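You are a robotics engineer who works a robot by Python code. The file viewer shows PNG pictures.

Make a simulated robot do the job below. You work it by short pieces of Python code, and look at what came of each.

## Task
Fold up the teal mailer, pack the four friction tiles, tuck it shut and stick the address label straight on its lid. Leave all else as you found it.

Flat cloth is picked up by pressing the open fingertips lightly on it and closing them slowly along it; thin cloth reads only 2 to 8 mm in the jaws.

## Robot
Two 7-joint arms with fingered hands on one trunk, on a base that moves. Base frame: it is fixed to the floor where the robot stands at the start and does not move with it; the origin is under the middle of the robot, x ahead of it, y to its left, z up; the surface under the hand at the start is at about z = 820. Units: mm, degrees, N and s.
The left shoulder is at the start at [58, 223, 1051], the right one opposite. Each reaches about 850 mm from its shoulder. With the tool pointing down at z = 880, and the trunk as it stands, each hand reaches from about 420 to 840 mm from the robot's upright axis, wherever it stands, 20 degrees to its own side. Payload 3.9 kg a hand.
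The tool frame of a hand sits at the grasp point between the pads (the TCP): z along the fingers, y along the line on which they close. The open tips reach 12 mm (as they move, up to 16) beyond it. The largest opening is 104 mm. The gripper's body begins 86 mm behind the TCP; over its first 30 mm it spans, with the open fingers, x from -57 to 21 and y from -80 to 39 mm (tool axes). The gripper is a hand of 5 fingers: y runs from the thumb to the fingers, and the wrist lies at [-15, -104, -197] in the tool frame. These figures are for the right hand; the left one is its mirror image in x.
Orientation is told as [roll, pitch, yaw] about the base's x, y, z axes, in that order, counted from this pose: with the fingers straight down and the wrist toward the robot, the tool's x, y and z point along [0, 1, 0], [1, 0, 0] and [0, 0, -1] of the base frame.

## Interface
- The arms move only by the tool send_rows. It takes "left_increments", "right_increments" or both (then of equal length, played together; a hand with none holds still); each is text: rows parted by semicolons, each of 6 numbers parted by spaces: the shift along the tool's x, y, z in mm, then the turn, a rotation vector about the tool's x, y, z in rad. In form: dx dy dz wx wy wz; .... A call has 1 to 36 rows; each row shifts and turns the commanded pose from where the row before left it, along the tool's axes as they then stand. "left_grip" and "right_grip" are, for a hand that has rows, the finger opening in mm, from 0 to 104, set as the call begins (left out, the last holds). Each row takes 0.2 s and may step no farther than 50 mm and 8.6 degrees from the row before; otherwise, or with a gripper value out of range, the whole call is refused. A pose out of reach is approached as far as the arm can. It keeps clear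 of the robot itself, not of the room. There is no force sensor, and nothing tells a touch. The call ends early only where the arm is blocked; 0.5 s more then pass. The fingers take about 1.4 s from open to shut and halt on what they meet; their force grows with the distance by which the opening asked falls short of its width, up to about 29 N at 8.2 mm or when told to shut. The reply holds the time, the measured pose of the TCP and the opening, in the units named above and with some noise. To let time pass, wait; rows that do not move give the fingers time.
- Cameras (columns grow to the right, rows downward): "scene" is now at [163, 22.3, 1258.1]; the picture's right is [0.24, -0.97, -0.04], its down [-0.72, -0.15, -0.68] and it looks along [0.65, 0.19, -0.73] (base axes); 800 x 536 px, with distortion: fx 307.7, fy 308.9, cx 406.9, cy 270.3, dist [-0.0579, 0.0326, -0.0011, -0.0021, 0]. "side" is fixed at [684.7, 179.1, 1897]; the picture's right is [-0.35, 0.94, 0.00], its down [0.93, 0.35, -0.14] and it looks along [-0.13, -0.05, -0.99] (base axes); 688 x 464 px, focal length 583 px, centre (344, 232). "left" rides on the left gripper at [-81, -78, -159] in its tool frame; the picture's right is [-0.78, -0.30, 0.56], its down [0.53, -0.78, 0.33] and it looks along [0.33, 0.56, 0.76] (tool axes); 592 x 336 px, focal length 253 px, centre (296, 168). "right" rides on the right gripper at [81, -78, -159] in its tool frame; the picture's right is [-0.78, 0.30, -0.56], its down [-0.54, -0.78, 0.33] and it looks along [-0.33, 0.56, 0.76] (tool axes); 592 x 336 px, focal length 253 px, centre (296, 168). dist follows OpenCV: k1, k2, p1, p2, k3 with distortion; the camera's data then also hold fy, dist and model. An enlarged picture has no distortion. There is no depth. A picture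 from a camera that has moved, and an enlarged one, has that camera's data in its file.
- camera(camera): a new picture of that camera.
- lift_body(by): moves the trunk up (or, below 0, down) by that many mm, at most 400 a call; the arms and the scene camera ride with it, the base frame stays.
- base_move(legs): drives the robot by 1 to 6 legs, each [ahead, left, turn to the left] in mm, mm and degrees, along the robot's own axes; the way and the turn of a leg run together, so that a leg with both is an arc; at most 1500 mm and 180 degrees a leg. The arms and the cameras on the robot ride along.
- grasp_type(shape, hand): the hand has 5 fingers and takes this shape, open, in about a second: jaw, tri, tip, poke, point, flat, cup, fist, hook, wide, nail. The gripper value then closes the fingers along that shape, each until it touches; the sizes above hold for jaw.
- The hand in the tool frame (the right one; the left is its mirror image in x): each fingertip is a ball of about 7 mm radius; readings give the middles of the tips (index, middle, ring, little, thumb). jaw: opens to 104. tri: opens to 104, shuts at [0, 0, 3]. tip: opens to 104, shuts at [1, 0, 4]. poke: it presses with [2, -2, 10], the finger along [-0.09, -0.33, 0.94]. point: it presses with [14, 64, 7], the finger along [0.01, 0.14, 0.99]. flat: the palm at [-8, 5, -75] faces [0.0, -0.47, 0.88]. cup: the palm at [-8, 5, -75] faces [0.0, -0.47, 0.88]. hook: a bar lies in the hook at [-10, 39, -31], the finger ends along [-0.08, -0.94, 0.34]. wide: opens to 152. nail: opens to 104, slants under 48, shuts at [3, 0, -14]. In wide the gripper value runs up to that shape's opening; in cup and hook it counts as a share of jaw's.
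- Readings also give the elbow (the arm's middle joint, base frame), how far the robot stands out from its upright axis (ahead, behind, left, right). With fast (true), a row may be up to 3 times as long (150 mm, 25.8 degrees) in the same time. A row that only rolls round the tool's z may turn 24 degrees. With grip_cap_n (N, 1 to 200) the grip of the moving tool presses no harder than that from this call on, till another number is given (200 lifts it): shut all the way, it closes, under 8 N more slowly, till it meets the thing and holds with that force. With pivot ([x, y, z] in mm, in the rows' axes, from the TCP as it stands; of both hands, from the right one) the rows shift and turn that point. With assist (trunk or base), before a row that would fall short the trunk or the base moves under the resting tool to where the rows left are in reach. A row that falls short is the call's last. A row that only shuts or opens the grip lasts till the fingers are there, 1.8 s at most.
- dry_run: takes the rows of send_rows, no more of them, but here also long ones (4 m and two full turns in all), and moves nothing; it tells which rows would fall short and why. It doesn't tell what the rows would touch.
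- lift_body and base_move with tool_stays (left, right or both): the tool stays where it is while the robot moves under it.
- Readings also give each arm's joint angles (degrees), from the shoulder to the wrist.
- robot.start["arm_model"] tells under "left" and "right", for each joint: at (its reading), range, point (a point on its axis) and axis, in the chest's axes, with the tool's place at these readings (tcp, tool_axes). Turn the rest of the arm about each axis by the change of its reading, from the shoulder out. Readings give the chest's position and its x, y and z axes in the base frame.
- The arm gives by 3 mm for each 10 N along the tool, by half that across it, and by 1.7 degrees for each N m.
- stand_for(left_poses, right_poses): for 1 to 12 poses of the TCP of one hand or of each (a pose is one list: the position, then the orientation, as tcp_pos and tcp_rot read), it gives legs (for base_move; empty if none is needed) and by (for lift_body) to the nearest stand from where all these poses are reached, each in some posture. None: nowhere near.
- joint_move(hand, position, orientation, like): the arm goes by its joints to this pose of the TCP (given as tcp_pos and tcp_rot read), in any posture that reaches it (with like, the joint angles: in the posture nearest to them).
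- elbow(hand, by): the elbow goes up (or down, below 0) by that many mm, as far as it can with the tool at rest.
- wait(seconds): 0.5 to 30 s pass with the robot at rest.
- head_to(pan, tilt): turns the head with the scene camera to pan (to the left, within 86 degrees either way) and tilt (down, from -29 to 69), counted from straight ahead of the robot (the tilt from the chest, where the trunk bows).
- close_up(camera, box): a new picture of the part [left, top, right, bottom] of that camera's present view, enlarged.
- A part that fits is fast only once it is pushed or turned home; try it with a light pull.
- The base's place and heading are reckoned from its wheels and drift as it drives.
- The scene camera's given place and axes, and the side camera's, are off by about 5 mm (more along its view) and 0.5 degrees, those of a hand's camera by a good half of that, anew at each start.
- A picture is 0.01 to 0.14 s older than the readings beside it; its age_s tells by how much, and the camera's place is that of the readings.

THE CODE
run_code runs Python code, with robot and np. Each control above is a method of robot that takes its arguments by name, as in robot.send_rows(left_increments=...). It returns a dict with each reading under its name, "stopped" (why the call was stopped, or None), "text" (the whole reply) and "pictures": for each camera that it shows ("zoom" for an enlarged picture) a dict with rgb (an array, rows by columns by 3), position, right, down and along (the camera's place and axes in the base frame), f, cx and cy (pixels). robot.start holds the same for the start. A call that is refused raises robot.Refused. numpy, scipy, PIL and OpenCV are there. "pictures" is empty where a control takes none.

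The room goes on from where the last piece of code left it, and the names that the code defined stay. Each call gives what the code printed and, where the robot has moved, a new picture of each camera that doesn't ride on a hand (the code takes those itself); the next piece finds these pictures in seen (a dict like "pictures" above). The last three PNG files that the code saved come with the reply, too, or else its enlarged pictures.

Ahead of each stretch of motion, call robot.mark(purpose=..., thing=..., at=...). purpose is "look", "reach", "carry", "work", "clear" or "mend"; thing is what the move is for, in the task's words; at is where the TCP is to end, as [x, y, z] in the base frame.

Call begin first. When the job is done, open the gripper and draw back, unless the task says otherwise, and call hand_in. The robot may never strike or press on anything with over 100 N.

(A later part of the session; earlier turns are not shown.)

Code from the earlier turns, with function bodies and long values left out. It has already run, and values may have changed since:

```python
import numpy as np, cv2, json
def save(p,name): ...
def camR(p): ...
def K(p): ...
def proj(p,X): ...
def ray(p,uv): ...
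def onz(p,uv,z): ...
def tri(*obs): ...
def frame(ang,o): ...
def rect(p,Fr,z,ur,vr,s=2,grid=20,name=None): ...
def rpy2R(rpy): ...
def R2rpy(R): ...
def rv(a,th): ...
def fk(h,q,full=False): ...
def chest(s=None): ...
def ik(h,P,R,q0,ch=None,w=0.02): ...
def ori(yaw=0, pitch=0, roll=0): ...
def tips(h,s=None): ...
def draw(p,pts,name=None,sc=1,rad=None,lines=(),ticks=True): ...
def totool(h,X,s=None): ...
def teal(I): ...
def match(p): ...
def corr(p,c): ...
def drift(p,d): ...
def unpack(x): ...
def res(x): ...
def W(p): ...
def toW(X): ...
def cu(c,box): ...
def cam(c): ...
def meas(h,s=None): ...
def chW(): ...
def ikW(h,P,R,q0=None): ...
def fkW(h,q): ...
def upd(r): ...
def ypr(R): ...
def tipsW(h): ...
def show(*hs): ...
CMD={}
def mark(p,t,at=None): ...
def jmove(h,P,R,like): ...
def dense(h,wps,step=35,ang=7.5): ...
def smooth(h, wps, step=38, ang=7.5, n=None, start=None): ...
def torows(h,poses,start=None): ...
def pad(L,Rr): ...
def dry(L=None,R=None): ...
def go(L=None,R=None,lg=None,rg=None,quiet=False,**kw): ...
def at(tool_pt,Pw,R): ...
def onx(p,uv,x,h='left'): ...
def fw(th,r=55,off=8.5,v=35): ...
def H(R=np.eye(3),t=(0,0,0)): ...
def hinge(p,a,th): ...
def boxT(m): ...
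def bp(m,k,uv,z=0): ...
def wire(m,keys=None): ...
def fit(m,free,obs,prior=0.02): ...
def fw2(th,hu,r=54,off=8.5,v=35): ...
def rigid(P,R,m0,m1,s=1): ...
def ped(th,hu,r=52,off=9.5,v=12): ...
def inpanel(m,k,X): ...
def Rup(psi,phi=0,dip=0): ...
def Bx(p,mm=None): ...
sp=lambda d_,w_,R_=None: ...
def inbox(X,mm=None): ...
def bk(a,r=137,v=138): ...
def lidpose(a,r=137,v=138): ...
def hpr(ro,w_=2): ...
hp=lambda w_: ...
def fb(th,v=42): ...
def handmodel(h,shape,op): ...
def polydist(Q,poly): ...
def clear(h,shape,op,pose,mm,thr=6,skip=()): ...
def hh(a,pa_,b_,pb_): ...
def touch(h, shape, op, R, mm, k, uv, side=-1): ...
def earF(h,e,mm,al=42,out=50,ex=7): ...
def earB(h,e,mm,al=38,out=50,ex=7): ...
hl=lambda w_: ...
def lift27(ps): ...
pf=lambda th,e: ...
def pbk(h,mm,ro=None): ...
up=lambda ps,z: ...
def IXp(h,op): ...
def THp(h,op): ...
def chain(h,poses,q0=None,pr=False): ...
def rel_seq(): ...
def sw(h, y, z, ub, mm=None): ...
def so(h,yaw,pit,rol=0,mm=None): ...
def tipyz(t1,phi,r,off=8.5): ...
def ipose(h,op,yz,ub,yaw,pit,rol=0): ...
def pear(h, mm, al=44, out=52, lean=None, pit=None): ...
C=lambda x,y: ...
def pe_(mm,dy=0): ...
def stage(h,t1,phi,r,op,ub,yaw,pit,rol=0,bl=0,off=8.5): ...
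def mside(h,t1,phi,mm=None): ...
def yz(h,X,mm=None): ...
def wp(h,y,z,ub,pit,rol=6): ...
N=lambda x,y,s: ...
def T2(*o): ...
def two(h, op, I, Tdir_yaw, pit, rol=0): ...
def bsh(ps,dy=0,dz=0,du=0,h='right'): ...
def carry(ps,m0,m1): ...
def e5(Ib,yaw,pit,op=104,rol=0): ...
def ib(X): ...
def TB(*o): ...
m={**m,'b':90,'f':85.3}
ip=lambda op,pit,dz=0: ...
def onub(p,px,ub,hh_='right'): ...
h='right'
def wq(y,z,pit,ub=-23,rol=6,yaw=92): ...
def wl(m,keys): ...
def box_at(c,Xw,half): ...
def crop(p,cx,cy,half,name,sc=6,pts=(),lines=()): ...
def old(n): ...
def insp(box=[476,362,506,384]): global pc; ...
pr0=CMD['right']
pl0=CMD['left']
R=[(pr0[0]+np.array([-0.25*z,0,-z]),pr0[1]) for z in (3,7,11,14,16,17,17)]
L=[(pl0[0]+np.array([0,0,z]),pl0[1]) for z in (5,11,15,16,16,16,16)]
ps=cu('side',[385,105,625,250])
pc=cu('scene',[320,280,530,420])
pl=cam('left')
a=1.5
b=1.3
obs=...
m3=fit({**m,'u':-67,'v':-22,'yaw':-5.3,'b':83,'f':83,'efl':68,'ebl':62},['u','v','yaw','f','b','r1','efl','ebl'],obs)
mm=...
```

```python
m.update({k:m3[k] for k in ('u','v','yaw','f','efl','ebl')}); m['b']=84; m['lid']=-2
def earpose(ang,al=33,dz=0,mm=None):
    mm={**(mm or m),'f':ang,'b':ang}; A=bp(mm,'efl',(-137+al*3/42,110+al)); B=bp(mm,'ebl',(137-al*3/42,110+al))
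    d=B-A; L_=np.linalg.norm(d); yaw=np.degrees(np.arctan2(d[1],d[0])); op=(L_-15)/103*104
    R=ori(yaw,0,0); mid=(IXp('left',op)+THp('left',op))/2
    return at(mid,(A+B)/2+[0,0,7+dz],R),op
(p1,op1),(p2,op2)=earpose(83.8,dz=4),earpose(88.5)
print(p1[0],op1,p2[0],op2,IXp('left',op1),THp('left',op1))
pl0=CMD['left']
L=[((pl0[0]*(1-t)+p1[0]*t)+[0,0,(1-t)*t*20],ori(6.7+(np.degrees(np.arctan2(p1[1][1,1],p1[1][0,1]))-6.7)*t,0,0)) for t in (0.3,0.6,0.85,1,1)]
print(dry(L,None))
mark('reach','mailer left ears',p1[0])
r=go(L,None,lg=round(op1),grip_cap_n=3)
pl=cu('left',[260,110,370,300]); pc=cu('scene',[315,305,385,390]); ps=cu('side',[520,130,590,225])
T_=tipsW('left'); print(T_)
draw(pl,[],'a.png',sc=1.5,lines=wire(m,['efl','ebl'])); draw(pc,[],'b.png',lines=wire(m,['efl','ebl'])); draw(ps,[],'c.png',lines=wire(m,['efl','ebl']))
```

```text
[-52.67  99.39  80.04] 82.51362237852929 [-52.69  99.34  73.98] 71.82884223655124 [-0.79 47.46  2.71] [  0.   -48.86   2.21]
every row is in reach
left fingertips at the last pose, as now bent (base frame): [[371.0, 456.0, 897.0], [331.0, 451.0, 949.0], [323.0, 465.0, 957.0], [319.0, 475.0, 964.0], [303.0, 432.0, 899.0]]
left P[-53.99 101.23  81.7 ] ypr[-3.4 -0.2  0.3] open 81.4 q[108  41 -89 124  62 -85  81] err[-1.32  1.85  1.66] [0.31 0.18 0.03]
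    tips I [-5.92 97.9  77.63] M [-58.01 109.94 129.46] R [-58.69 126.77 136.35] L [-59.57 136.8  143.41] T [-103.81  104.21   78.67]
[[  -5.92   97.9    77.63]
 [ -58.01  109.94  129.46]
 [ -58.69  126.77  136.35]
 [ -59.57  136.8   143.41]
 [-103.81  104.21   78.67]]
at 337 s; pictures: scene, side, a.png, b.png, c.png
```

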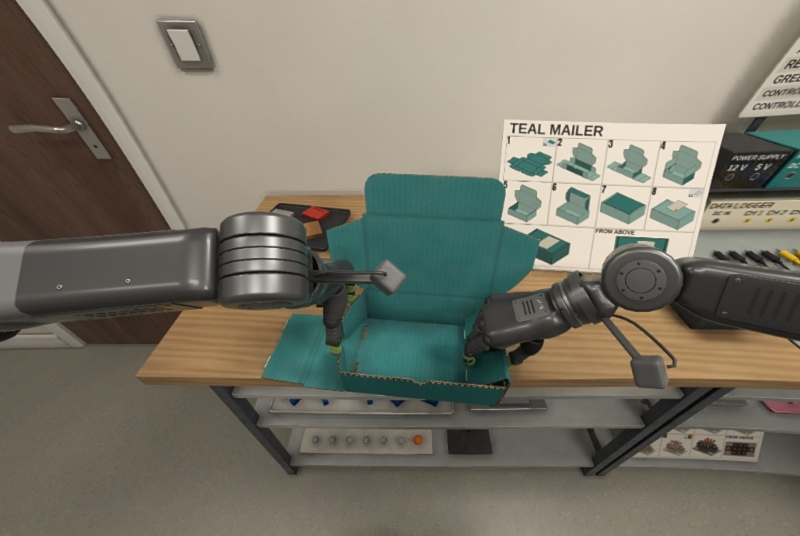

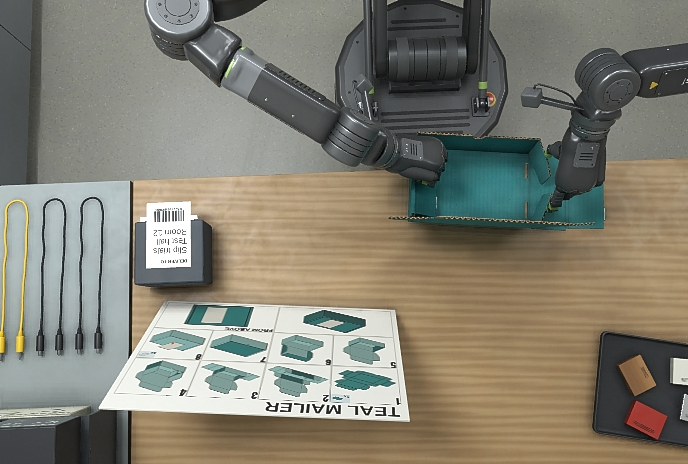

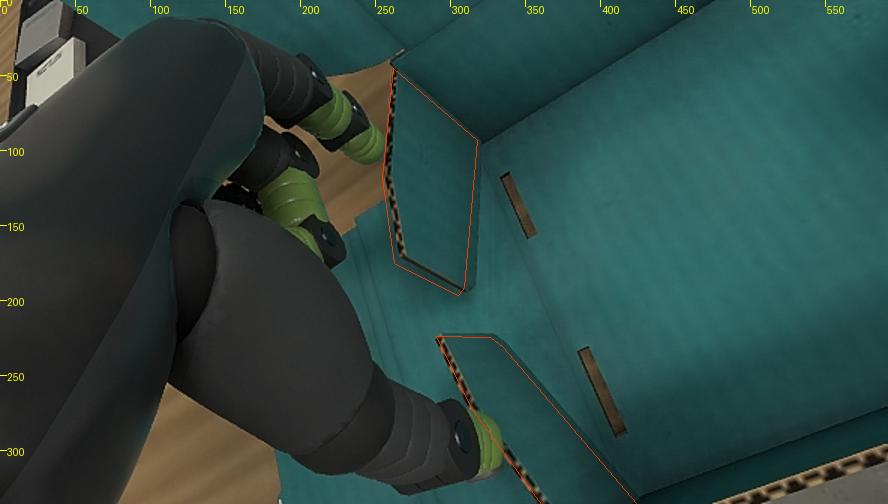

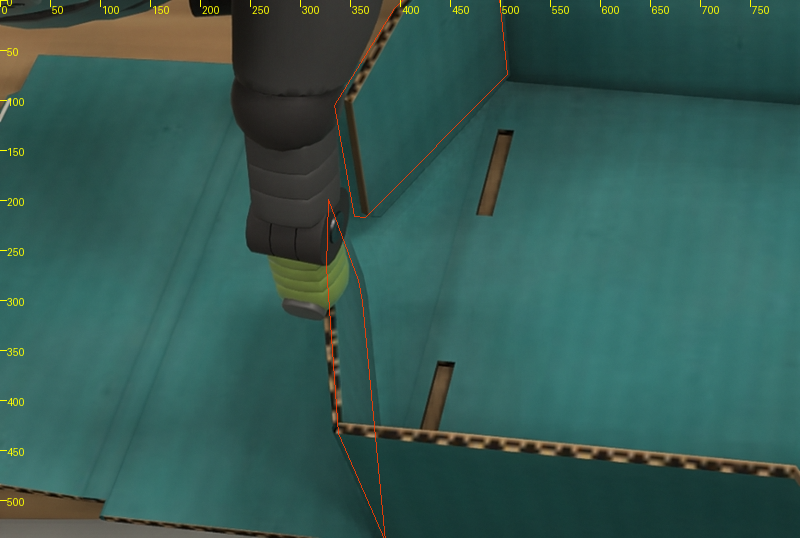

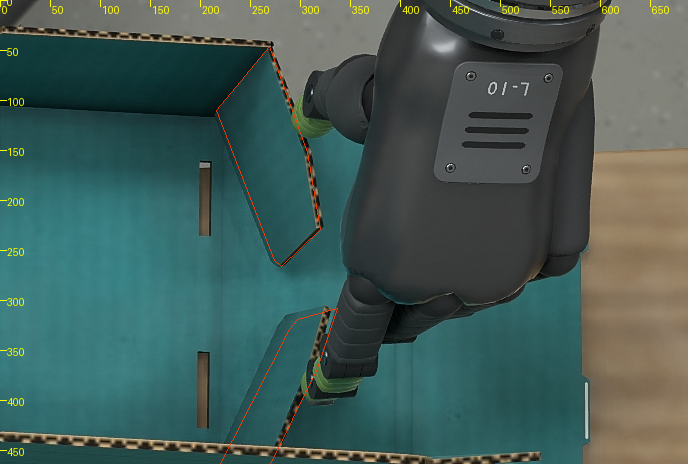

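```python
m['ebl']=68
c0=p1[0]+np.array([0,-1.9,0]); Rl=ori(-3.7-2.0,0,0)
L=[(c0+[0,0,-1],Rl),(c0+[0,0,-3.5],Rl),(c0+[0,0,-5.5],Rl)]
mark('work','mailer left ears',c0+[0,0,-9])
r=go(L,None,quiet=True)
L=[(c0+[0,0,z],Rl) for z in (-7,-8.5,-9.5,-9.5,-9.5)]
r=go(L,None,lg=72,grip_cap_n=3)
pl=cu('left',[260,110,370,300]); pc=cu('scene',[320,280,530,420]); ps=cu('side',[385,105,625,250])
mm={**m,'f':88.5,'b':88.5}
draw(pl,[],'a.png',sc=1.5,lines=wire(mm,['efl','ebl'])); draw(pc,[],'b.png',sc=1.3,lines=wire(mm,['f','b','base'])); draw(ps,[],'c.png',sc=1.5,lines=wire(mm,['efl','ebl','f','t']))
```

```text
left P[-53.59  97.81  74.5 ] ypr[-5.8  0.2  0.2] open 67.7 q[107  41 -90 124  61 -83  79] err[-0.92  0.32  3.96] [ 0.18 -0.22 -0.1 ]
    tips I [-13.5   93.55  71.04] M [-57.24 107.24 127.52] R [-57.09 122.78 135.57] L [-57.48 135.97 140.5 ] T [-94.94 102.22  71.66]
at 340 s; pictures: scene, side, a.png, b.png, c.png
```

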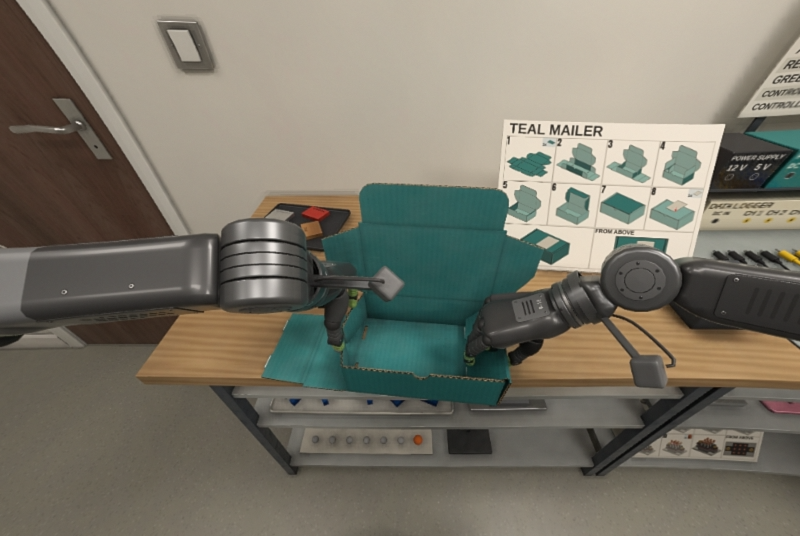

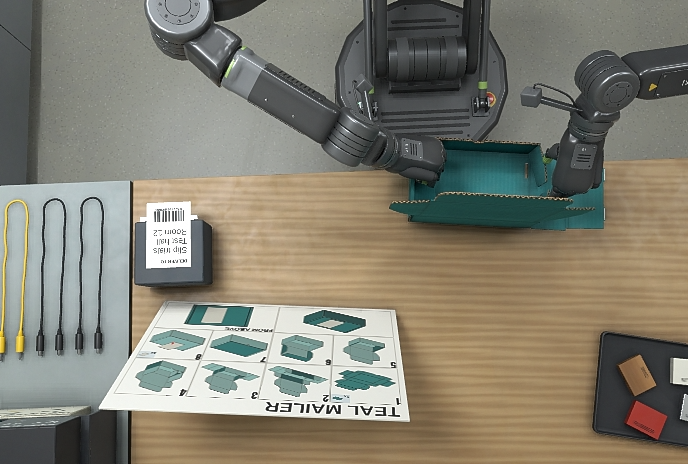

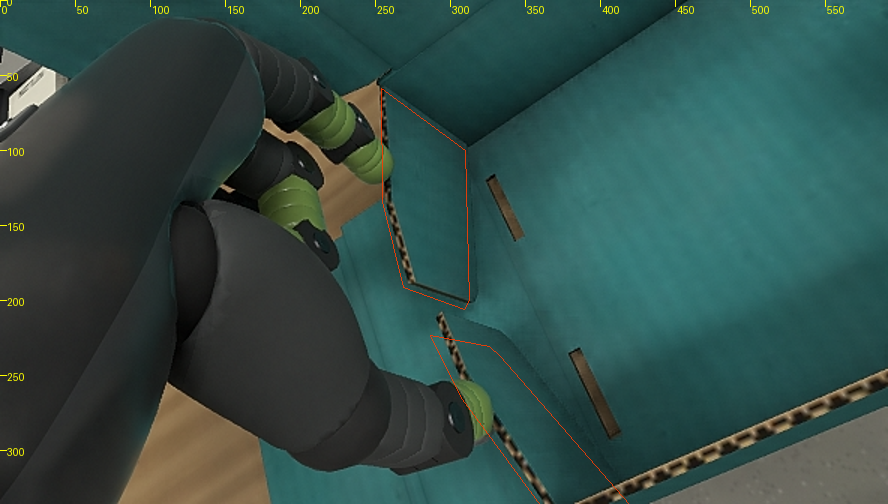

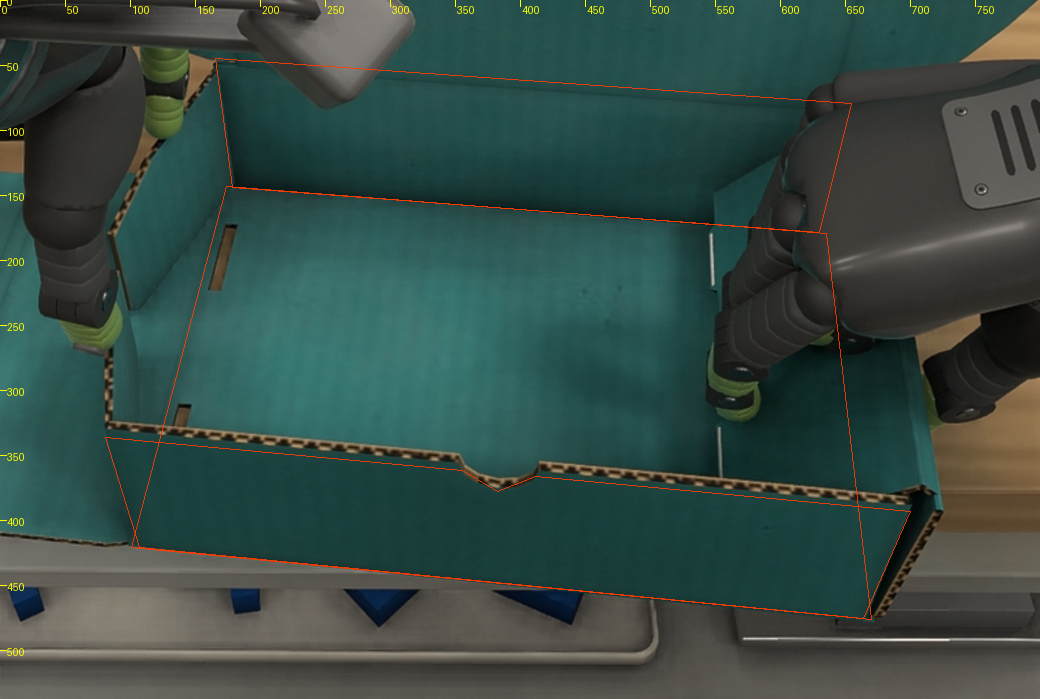

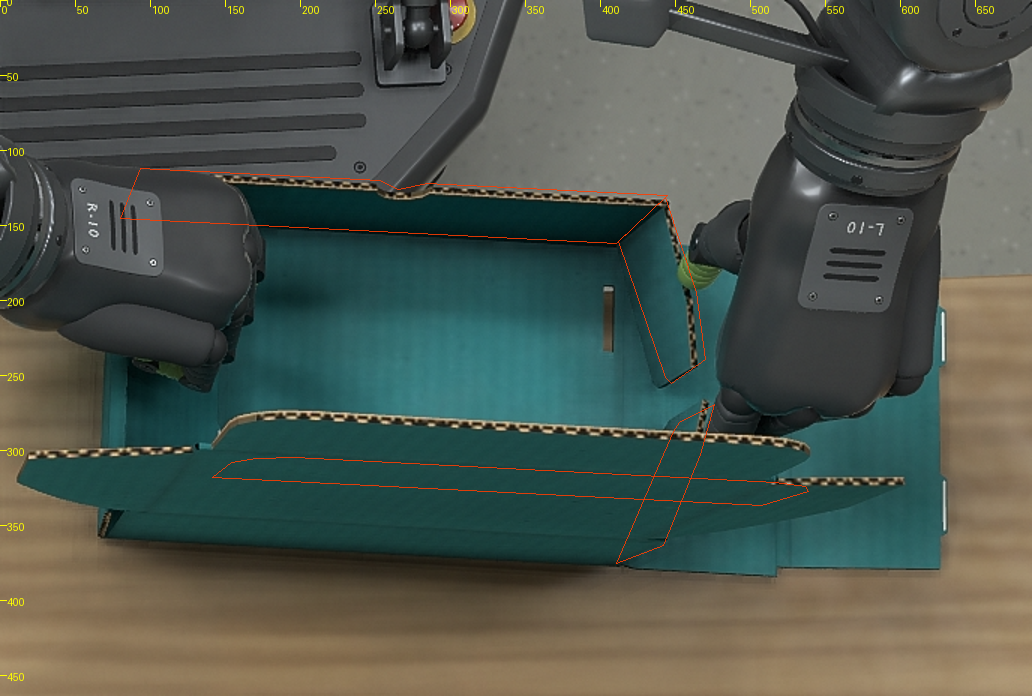

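```python
m.update(f=91,b=91,efl=75,ebl=70,lid=0)
print(yz(h,meas('right')[0]) if True else '', [yz(h,t) for t in tipsW('right')])
pl0=CMD['left']; cl=pl0[0].copy()
L=[(cl+[0,0,z],pl0[1]) for z in (-2,-4,-4)]
r=go(L,None,quiet=True)
y0=yz(h,CMD['right'][0]); print(y0)
R=[wq(y0[0]+dy,z,p,yaw=yw) for dy,z,p,yw in ((0.5,42,9,94),(1.5,46,10,93),(2.5,50,11,92),(3.5,53,12,92),(4,54,13,92))]
print(dry(None,R))
mark('mend','mailer right side wall',R[-1][0])
r=go(None,R)
pc=cu('scene',[320,280,530,420]); draw(pc,[],'b.png',sc=1.3,lines=wire(m,['f','b','base']))
pq=cu('scene',[460,325,540,400]); draw(pq,[],'c.png')
```

```text
[-15.48  38.5  -23.73] [array([-41.79,  37.84, -26.23]), array([ -4.93,  85.73, -20.1 ]), array([-1.07, 95.98, -3.54]), array([ -0.04, 102.17,   6.99]), array([ 10.46,  32.4 , -21.16])]
[-14.31  39.   -24.18]
every row is in reach
right fingertips at the last pose, as now bent (base frame): [[376.0, 248.0, 876.0], [393.0, 211.0, 920.0], [409.0, 211.0, 929.0], [420.0, 212.0, 936.0], [394.0, 199.0, 865.0]]
right P[ -97.54 -122.36   54.  ] ypr[86.6 12.9 -5.9] open 36.7 q[ 113   61 -107  118  123  -39  -48] err[ 0.1  -0.13  0.  ] [-0.09  0.1  -0.08]
    tips I [-96.09 -96.2   56.07] M [ -93.97 -137.2    99.39] R [ -79.86 -143.6   110.18] L [ -69.62 -146.62  116.19] T [ -98.85 -147.91   46.1 ]
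at 343 s; pictures: scene, side, b.png, c.png
```

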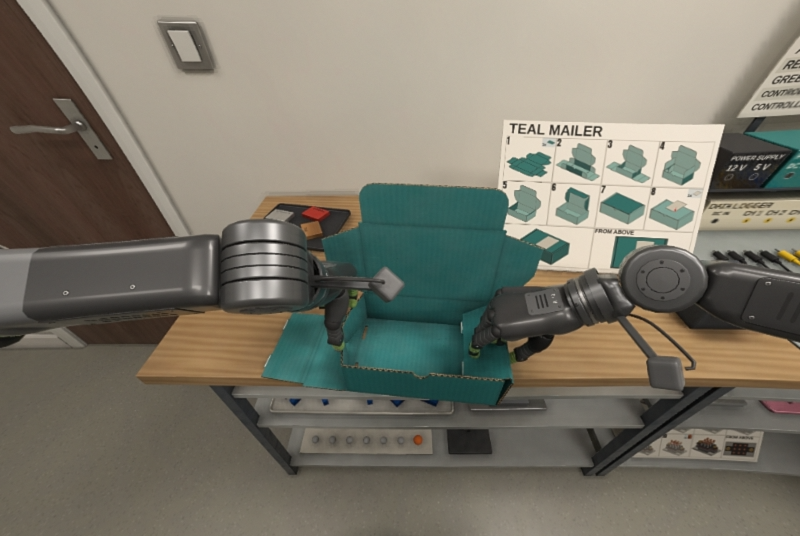

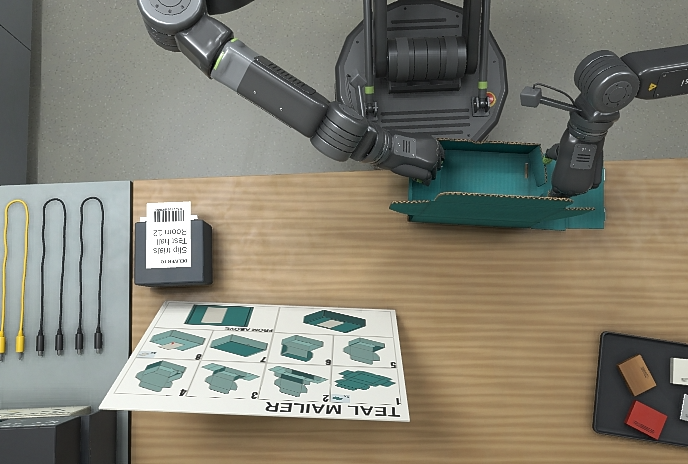

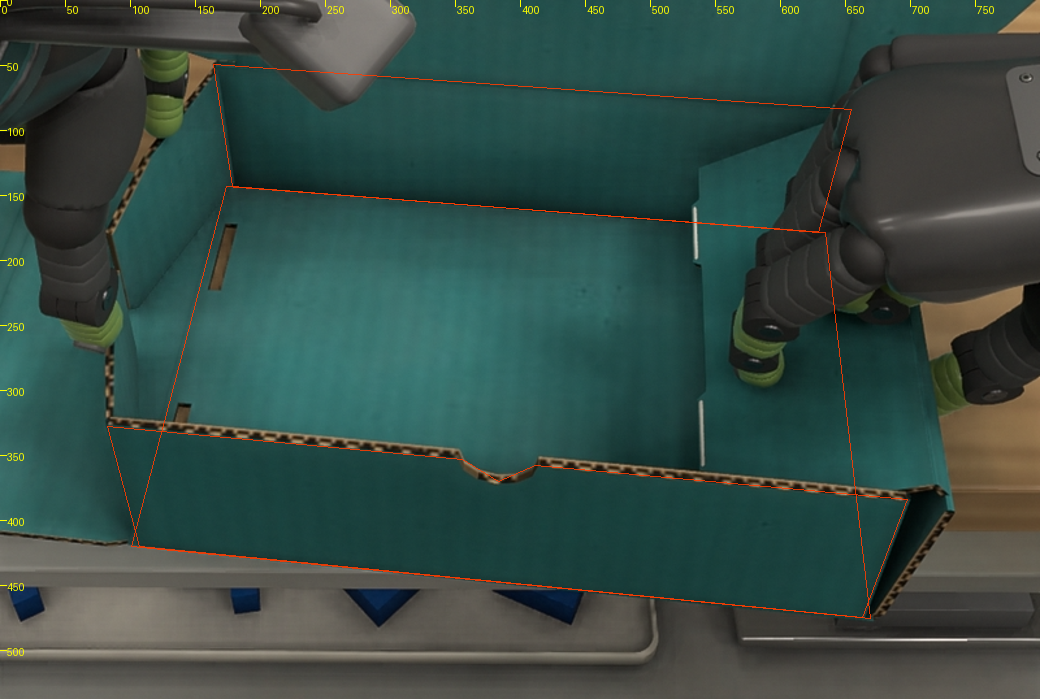

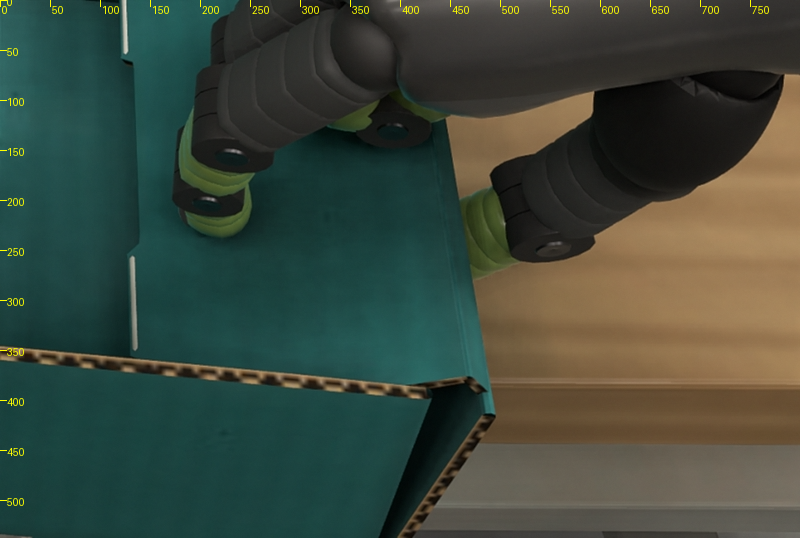

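```python
R=[wq(y,z,13) for y,z in ((-11,54),(-10.5,53),(-9.5,52),(-8.5,50.5),(-7.5,49),(-6.5,48),(-6,47.5))]
mark('work','mailer right side wall',R[-1][0])
r=go(None,R,rg=0,grip_cap_n=8)
pq=cu('scene',[460,325,540,400]); draw(pq,[],'c.png')
print([yz(h,t) for t in tipsW('right')])
```

```text
right P[ -98.72 -126.21   49.7 ] ypr[86.7 12.7 -6.1] open 18.6 q[ 112   62 -107  118  123  -39  -49] err[-0.68  0.31  2.2 ] [-0.31 -0.08 -0.02]
    tips I [ -98.47 -113.28   49.67] M [ -96.83 -142.14  107.06] R [ -81.77 -146.61  113.91] L [ -70.44 -149.91  119.73] T [ -99.03 -139.37   45.34]
[array([-19.15,  49.67, -24.66]), array([  9.44, 107.06, -20.36]), array([ 12.5 , 113.91,  -4.95]), array([ 14.74, 119.73,   6.64]), array([  6.89,  45.34, -22.8 ])]
at 345 s; pictures: scene, side, c.png
```

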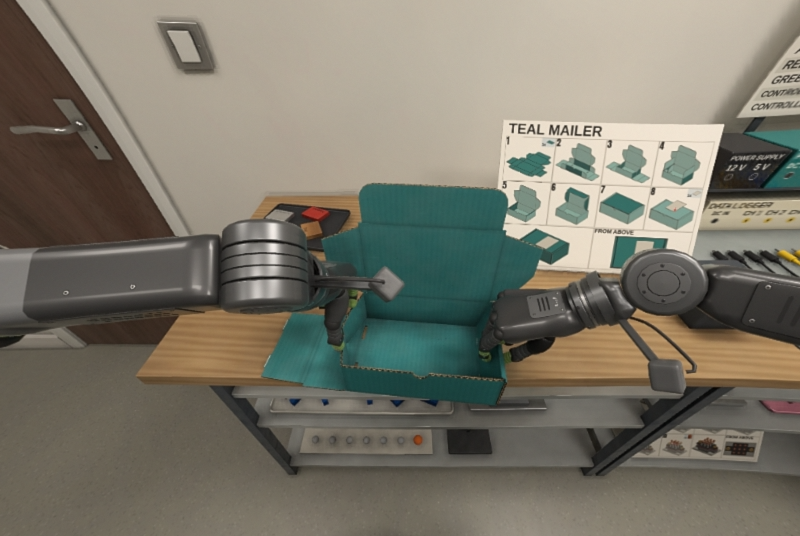

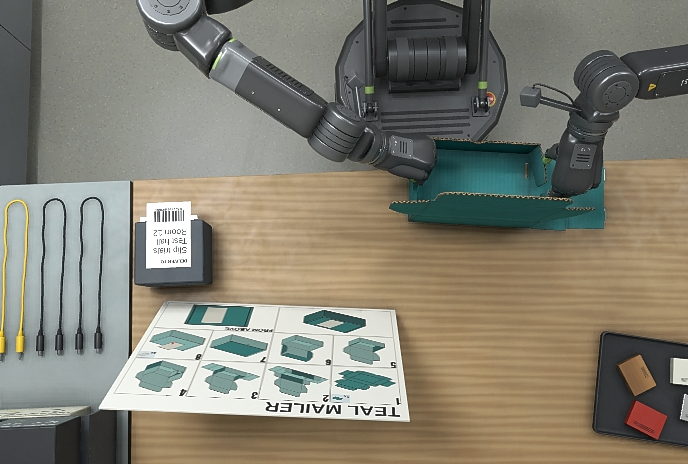

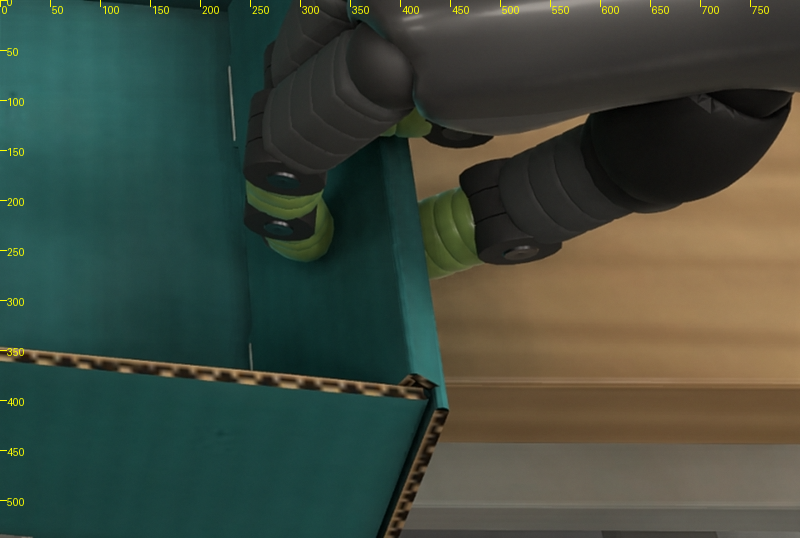

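```python
pl0=CMD['left']; cl=pl0[0].copy()
L=[(cl+[0,0,z],pl0[1]) for z in (2,4,4.5,4.5,4.5)]
mark('work','mailer left ears',L[-1][0])
r=go(L,None,lg=75,grip_cap_n=3)
R=[wq(y,z,13) for y,z in ((-5,47),(-4.5,46),(-4,45),(-4,44),(-4,43))]
mark('work','mailer right side wall tabs',R[-1][0])
r=go(None,R,rg=0,grip_cap_n=16)
p=cam('scene'); x,y=proj(p,W(sw(h,-8,55,-60)))[0]; bx=[x-17,y-9,x+13,y+13]; print(bx)
insp(bx)
pl=cu('left',[260,110,370,300]); mm={**m,'f':88.5,'b':88.5}; draw(pl,[],'b.png',sc=1.5,lines=wire(mm,['efl','ebl']))
ps=cu('side',[385,105,625,250]); draw(ps,[],'c.png',sc=1.5,lines=wire(mm,['efl','ebl','f','t']))
```

```text
left P[-53.98  97.65  75.9 ] ypr[-5.8  0.5  0.2] open 75.7 q[107  41 -89 124  61 -84  79] err[-1.31  0.16  4.86] [ 0.15 -0.52 -0.1 ]
    tips I [-8.47 93.14 72.9 ] M [-57.19 106.85 124.3 ] R [-58.33 123.02 132.23] L [-58.74 134.3  137.55] T [-99.73 102.2   72.8 ]
right P[ -98.21 -127.83   45.  ] ypr[86.7 12.7 -6.1] open 15.9 q[ 112   62 -107  118  123  -39  -49] err[0.01 0.68 2.  ] [-0.31 -0.08 -0.02]
    tips I [ -99.55 -118.74   44.66] M [ -96.41 -143.12  102.7 ] R [ -80.44 -149.15  111.27] L [ -69.93 -151.53  115.03] T [ -98.97 -136.31   41.82]
[np.float64(480.0174597844877), np.float64(369.28892999677333), np.float64(510.0174597844877), np.float64(391.28892999677333)]
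at 348 s; pictures: scene, side, a.png, b.png, c.png
```

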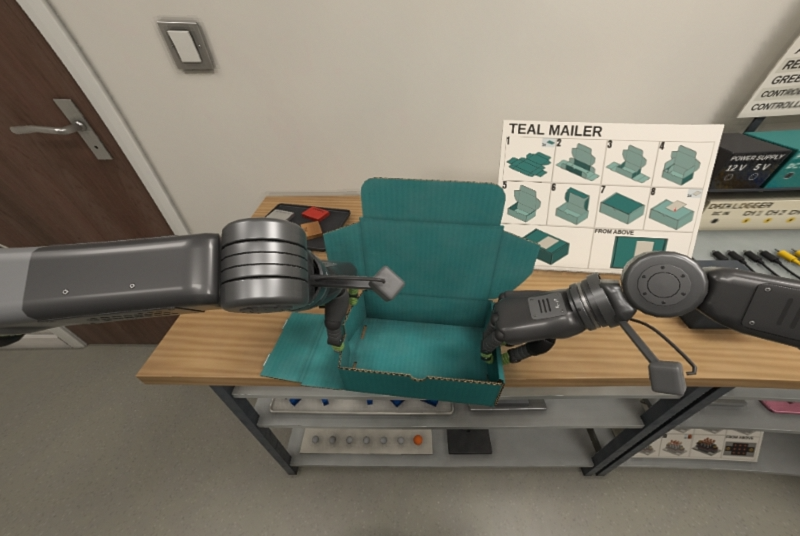

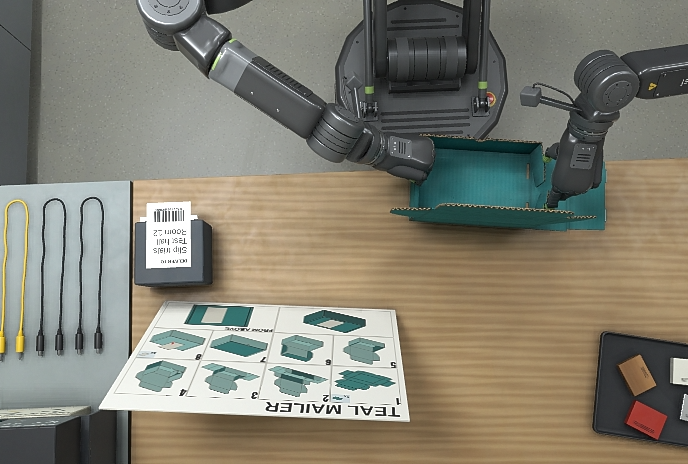

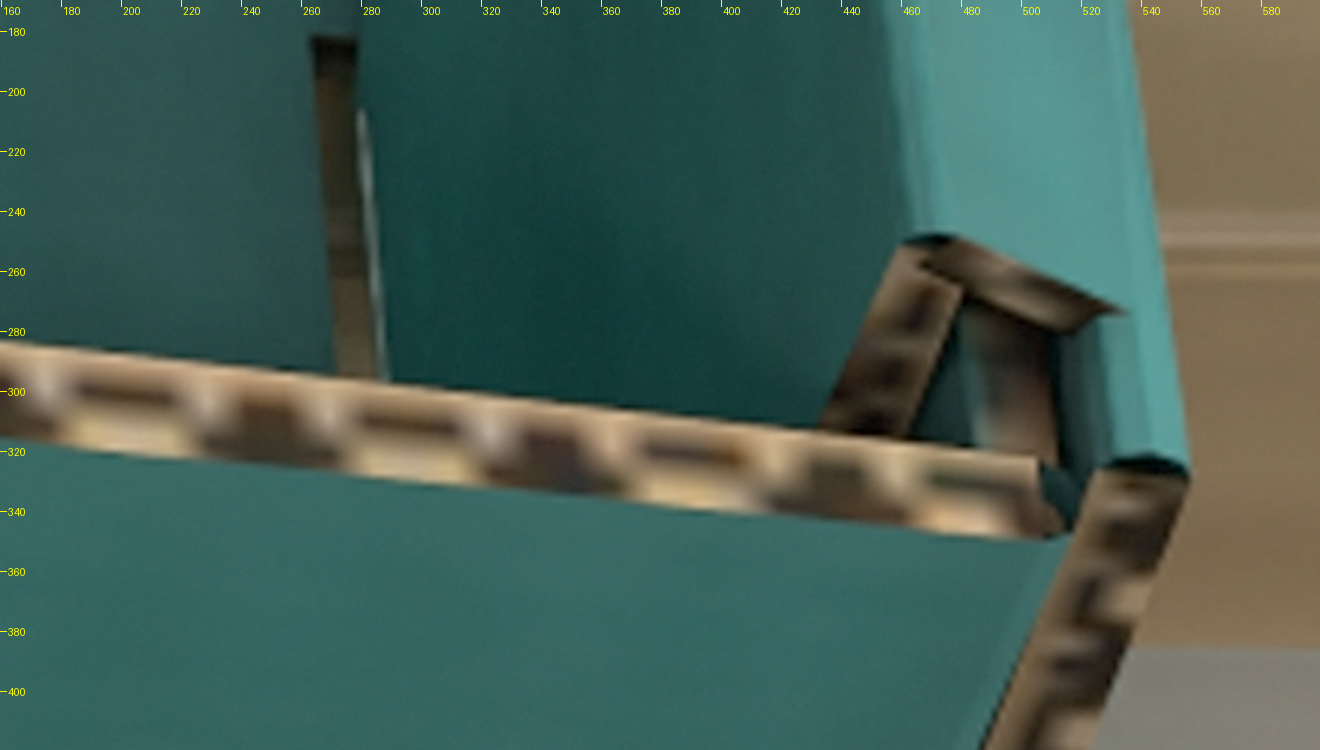

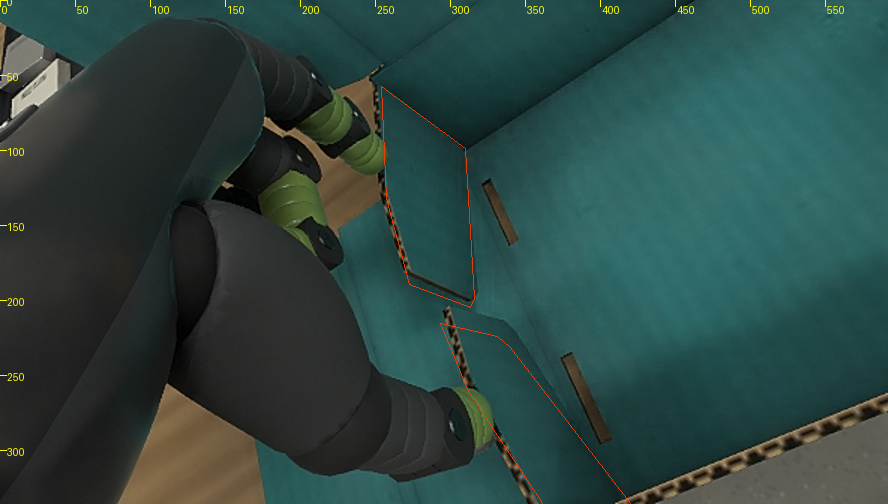

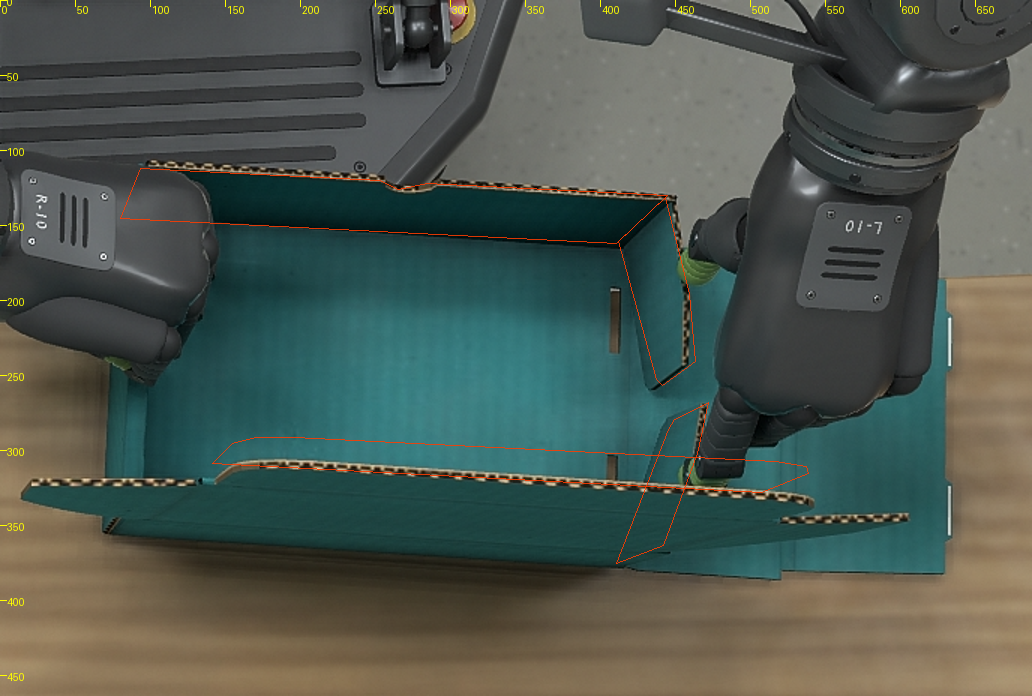

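```python
R=[wq(-4,z,13) for z in (40,37,34,31,29,28,28)]
r=go(None,R,grip_cap_n=11)
insp(bx)
```

```text
right P[ -98.49 -127.71   39.8 ] ypr[86.7 13.  -6.6] open 17.8 q[ 110   62 -107  118  122  -38  -50] err[-0.26  0.8  11.8 ] [-0.03 -0.58 -0.13]
    tips I [ -98.96 -118.06   39.52] M [ -97.22 -143.28   97.44] R [ -81.35 -149.39  106.12] L [ -70.87 -151.8   109.96] T [-100.15 -137.1    37.69]
at 349 s; pictures: scene, side, a.png
```

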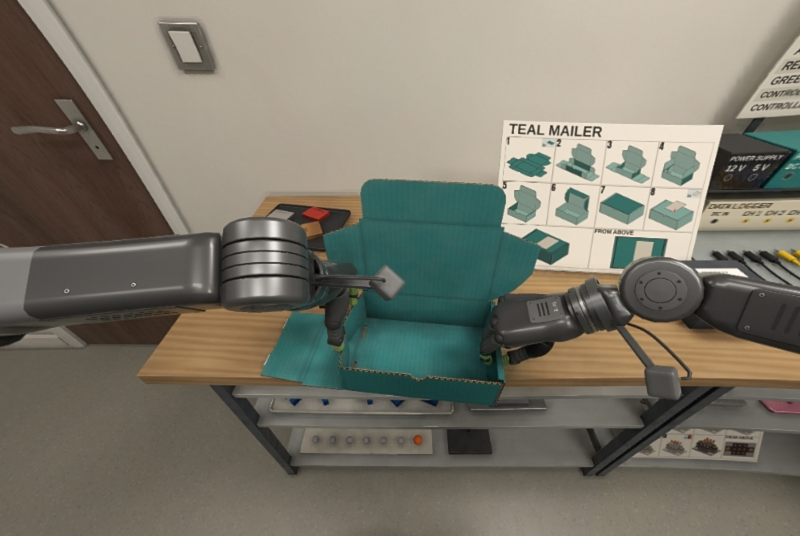

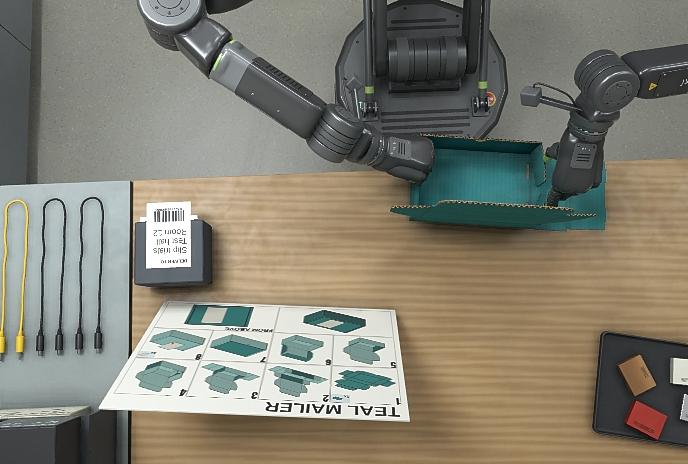

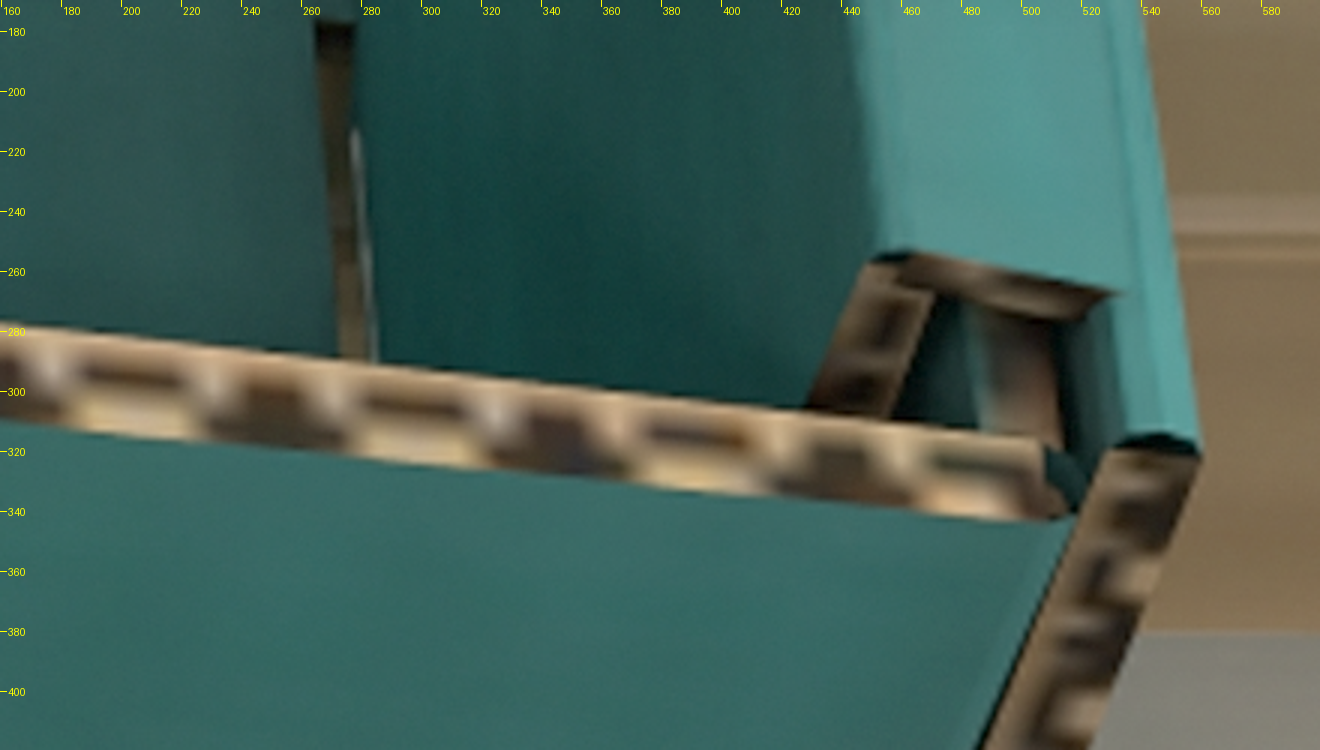

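```python
R=[wq(-4,z,13) for z in (26,24,22.5,22.5)]
r=go(None,R,grip_cap_n=11)
insp(bx)
```

```text
right P[ -96.94 -127.39   39.4 ] ypr[86.8 13.1 -7. ] open 18.4 q[ 110   62 -108  118  122  -37  -51] err[ 1.28  1.12 16.9 ] [ 0.04 -0.98 -0.13]
    tips I [ -97.41 -117.74   39.13] M [ -95.84 -142.63   97.05] R [ -80.25 -149.15  105.81] L [ -69.81 -151.57  109.72] T [ -98.58 -136.77   37.26]
at 350 s; pictures: scene, side, a.png
```

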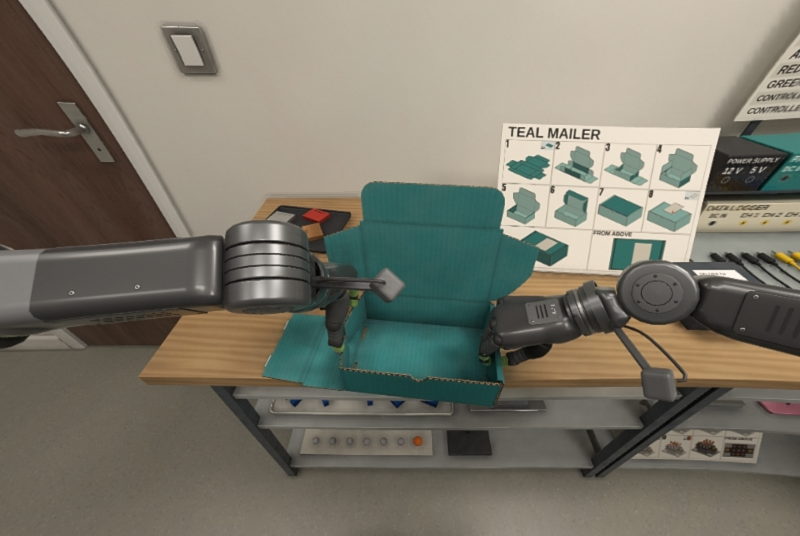

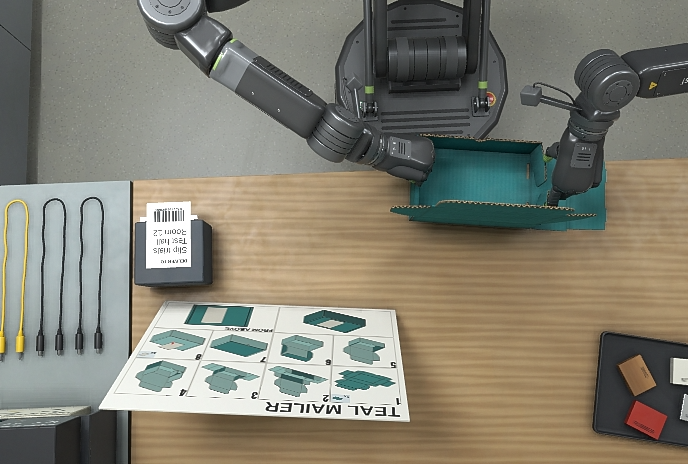

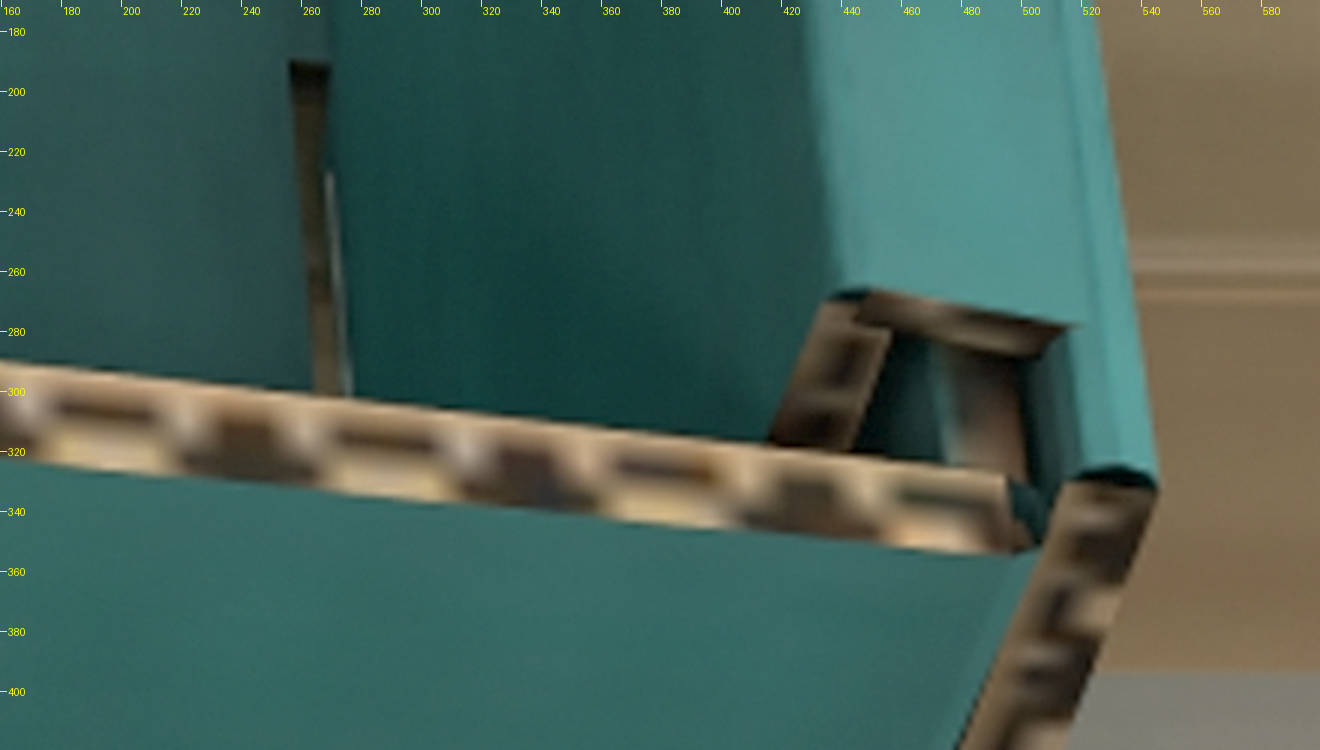

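```python
R=[wq(-4,z,13) for z in (29,35,39.5)]
mark('work','check right side wall tabs',wq(-5,54,13)[0])
r=go(None,R,quiet=True)
R=[wq(y,z,13) for y,z in ((-4.3,39.5),(-4.6,40.5),(-5,43),(-5,47),(-5,51),(-5,54),(-5,54))]
r=go(None,R,rg=30,grip_cap_n=11)
insp(bx)
pq=cu('scene',[460,325,540,400]); draw(pq,[],'c.png')
```

```text
right P[ -97.06 -125.6    53.9 ] ypr[86.8 12.9 -6. ] open 30.4 q[ 112   62 -106  118  123  -39  -49] err[ 1.07  1.91 -0.1 ] [-0.1   0.01  0.1 ]
    tips I [ -95.75 -104.11   54.82] M [ -93.31 -138.87   96.48] R [ -78.68 -146.73  107.94] L [ -69.13 -149.32  115.11] T [ -98.06 -147.78   46.47]
at 354 s; pictures: scene, side, a.png, c.png
```

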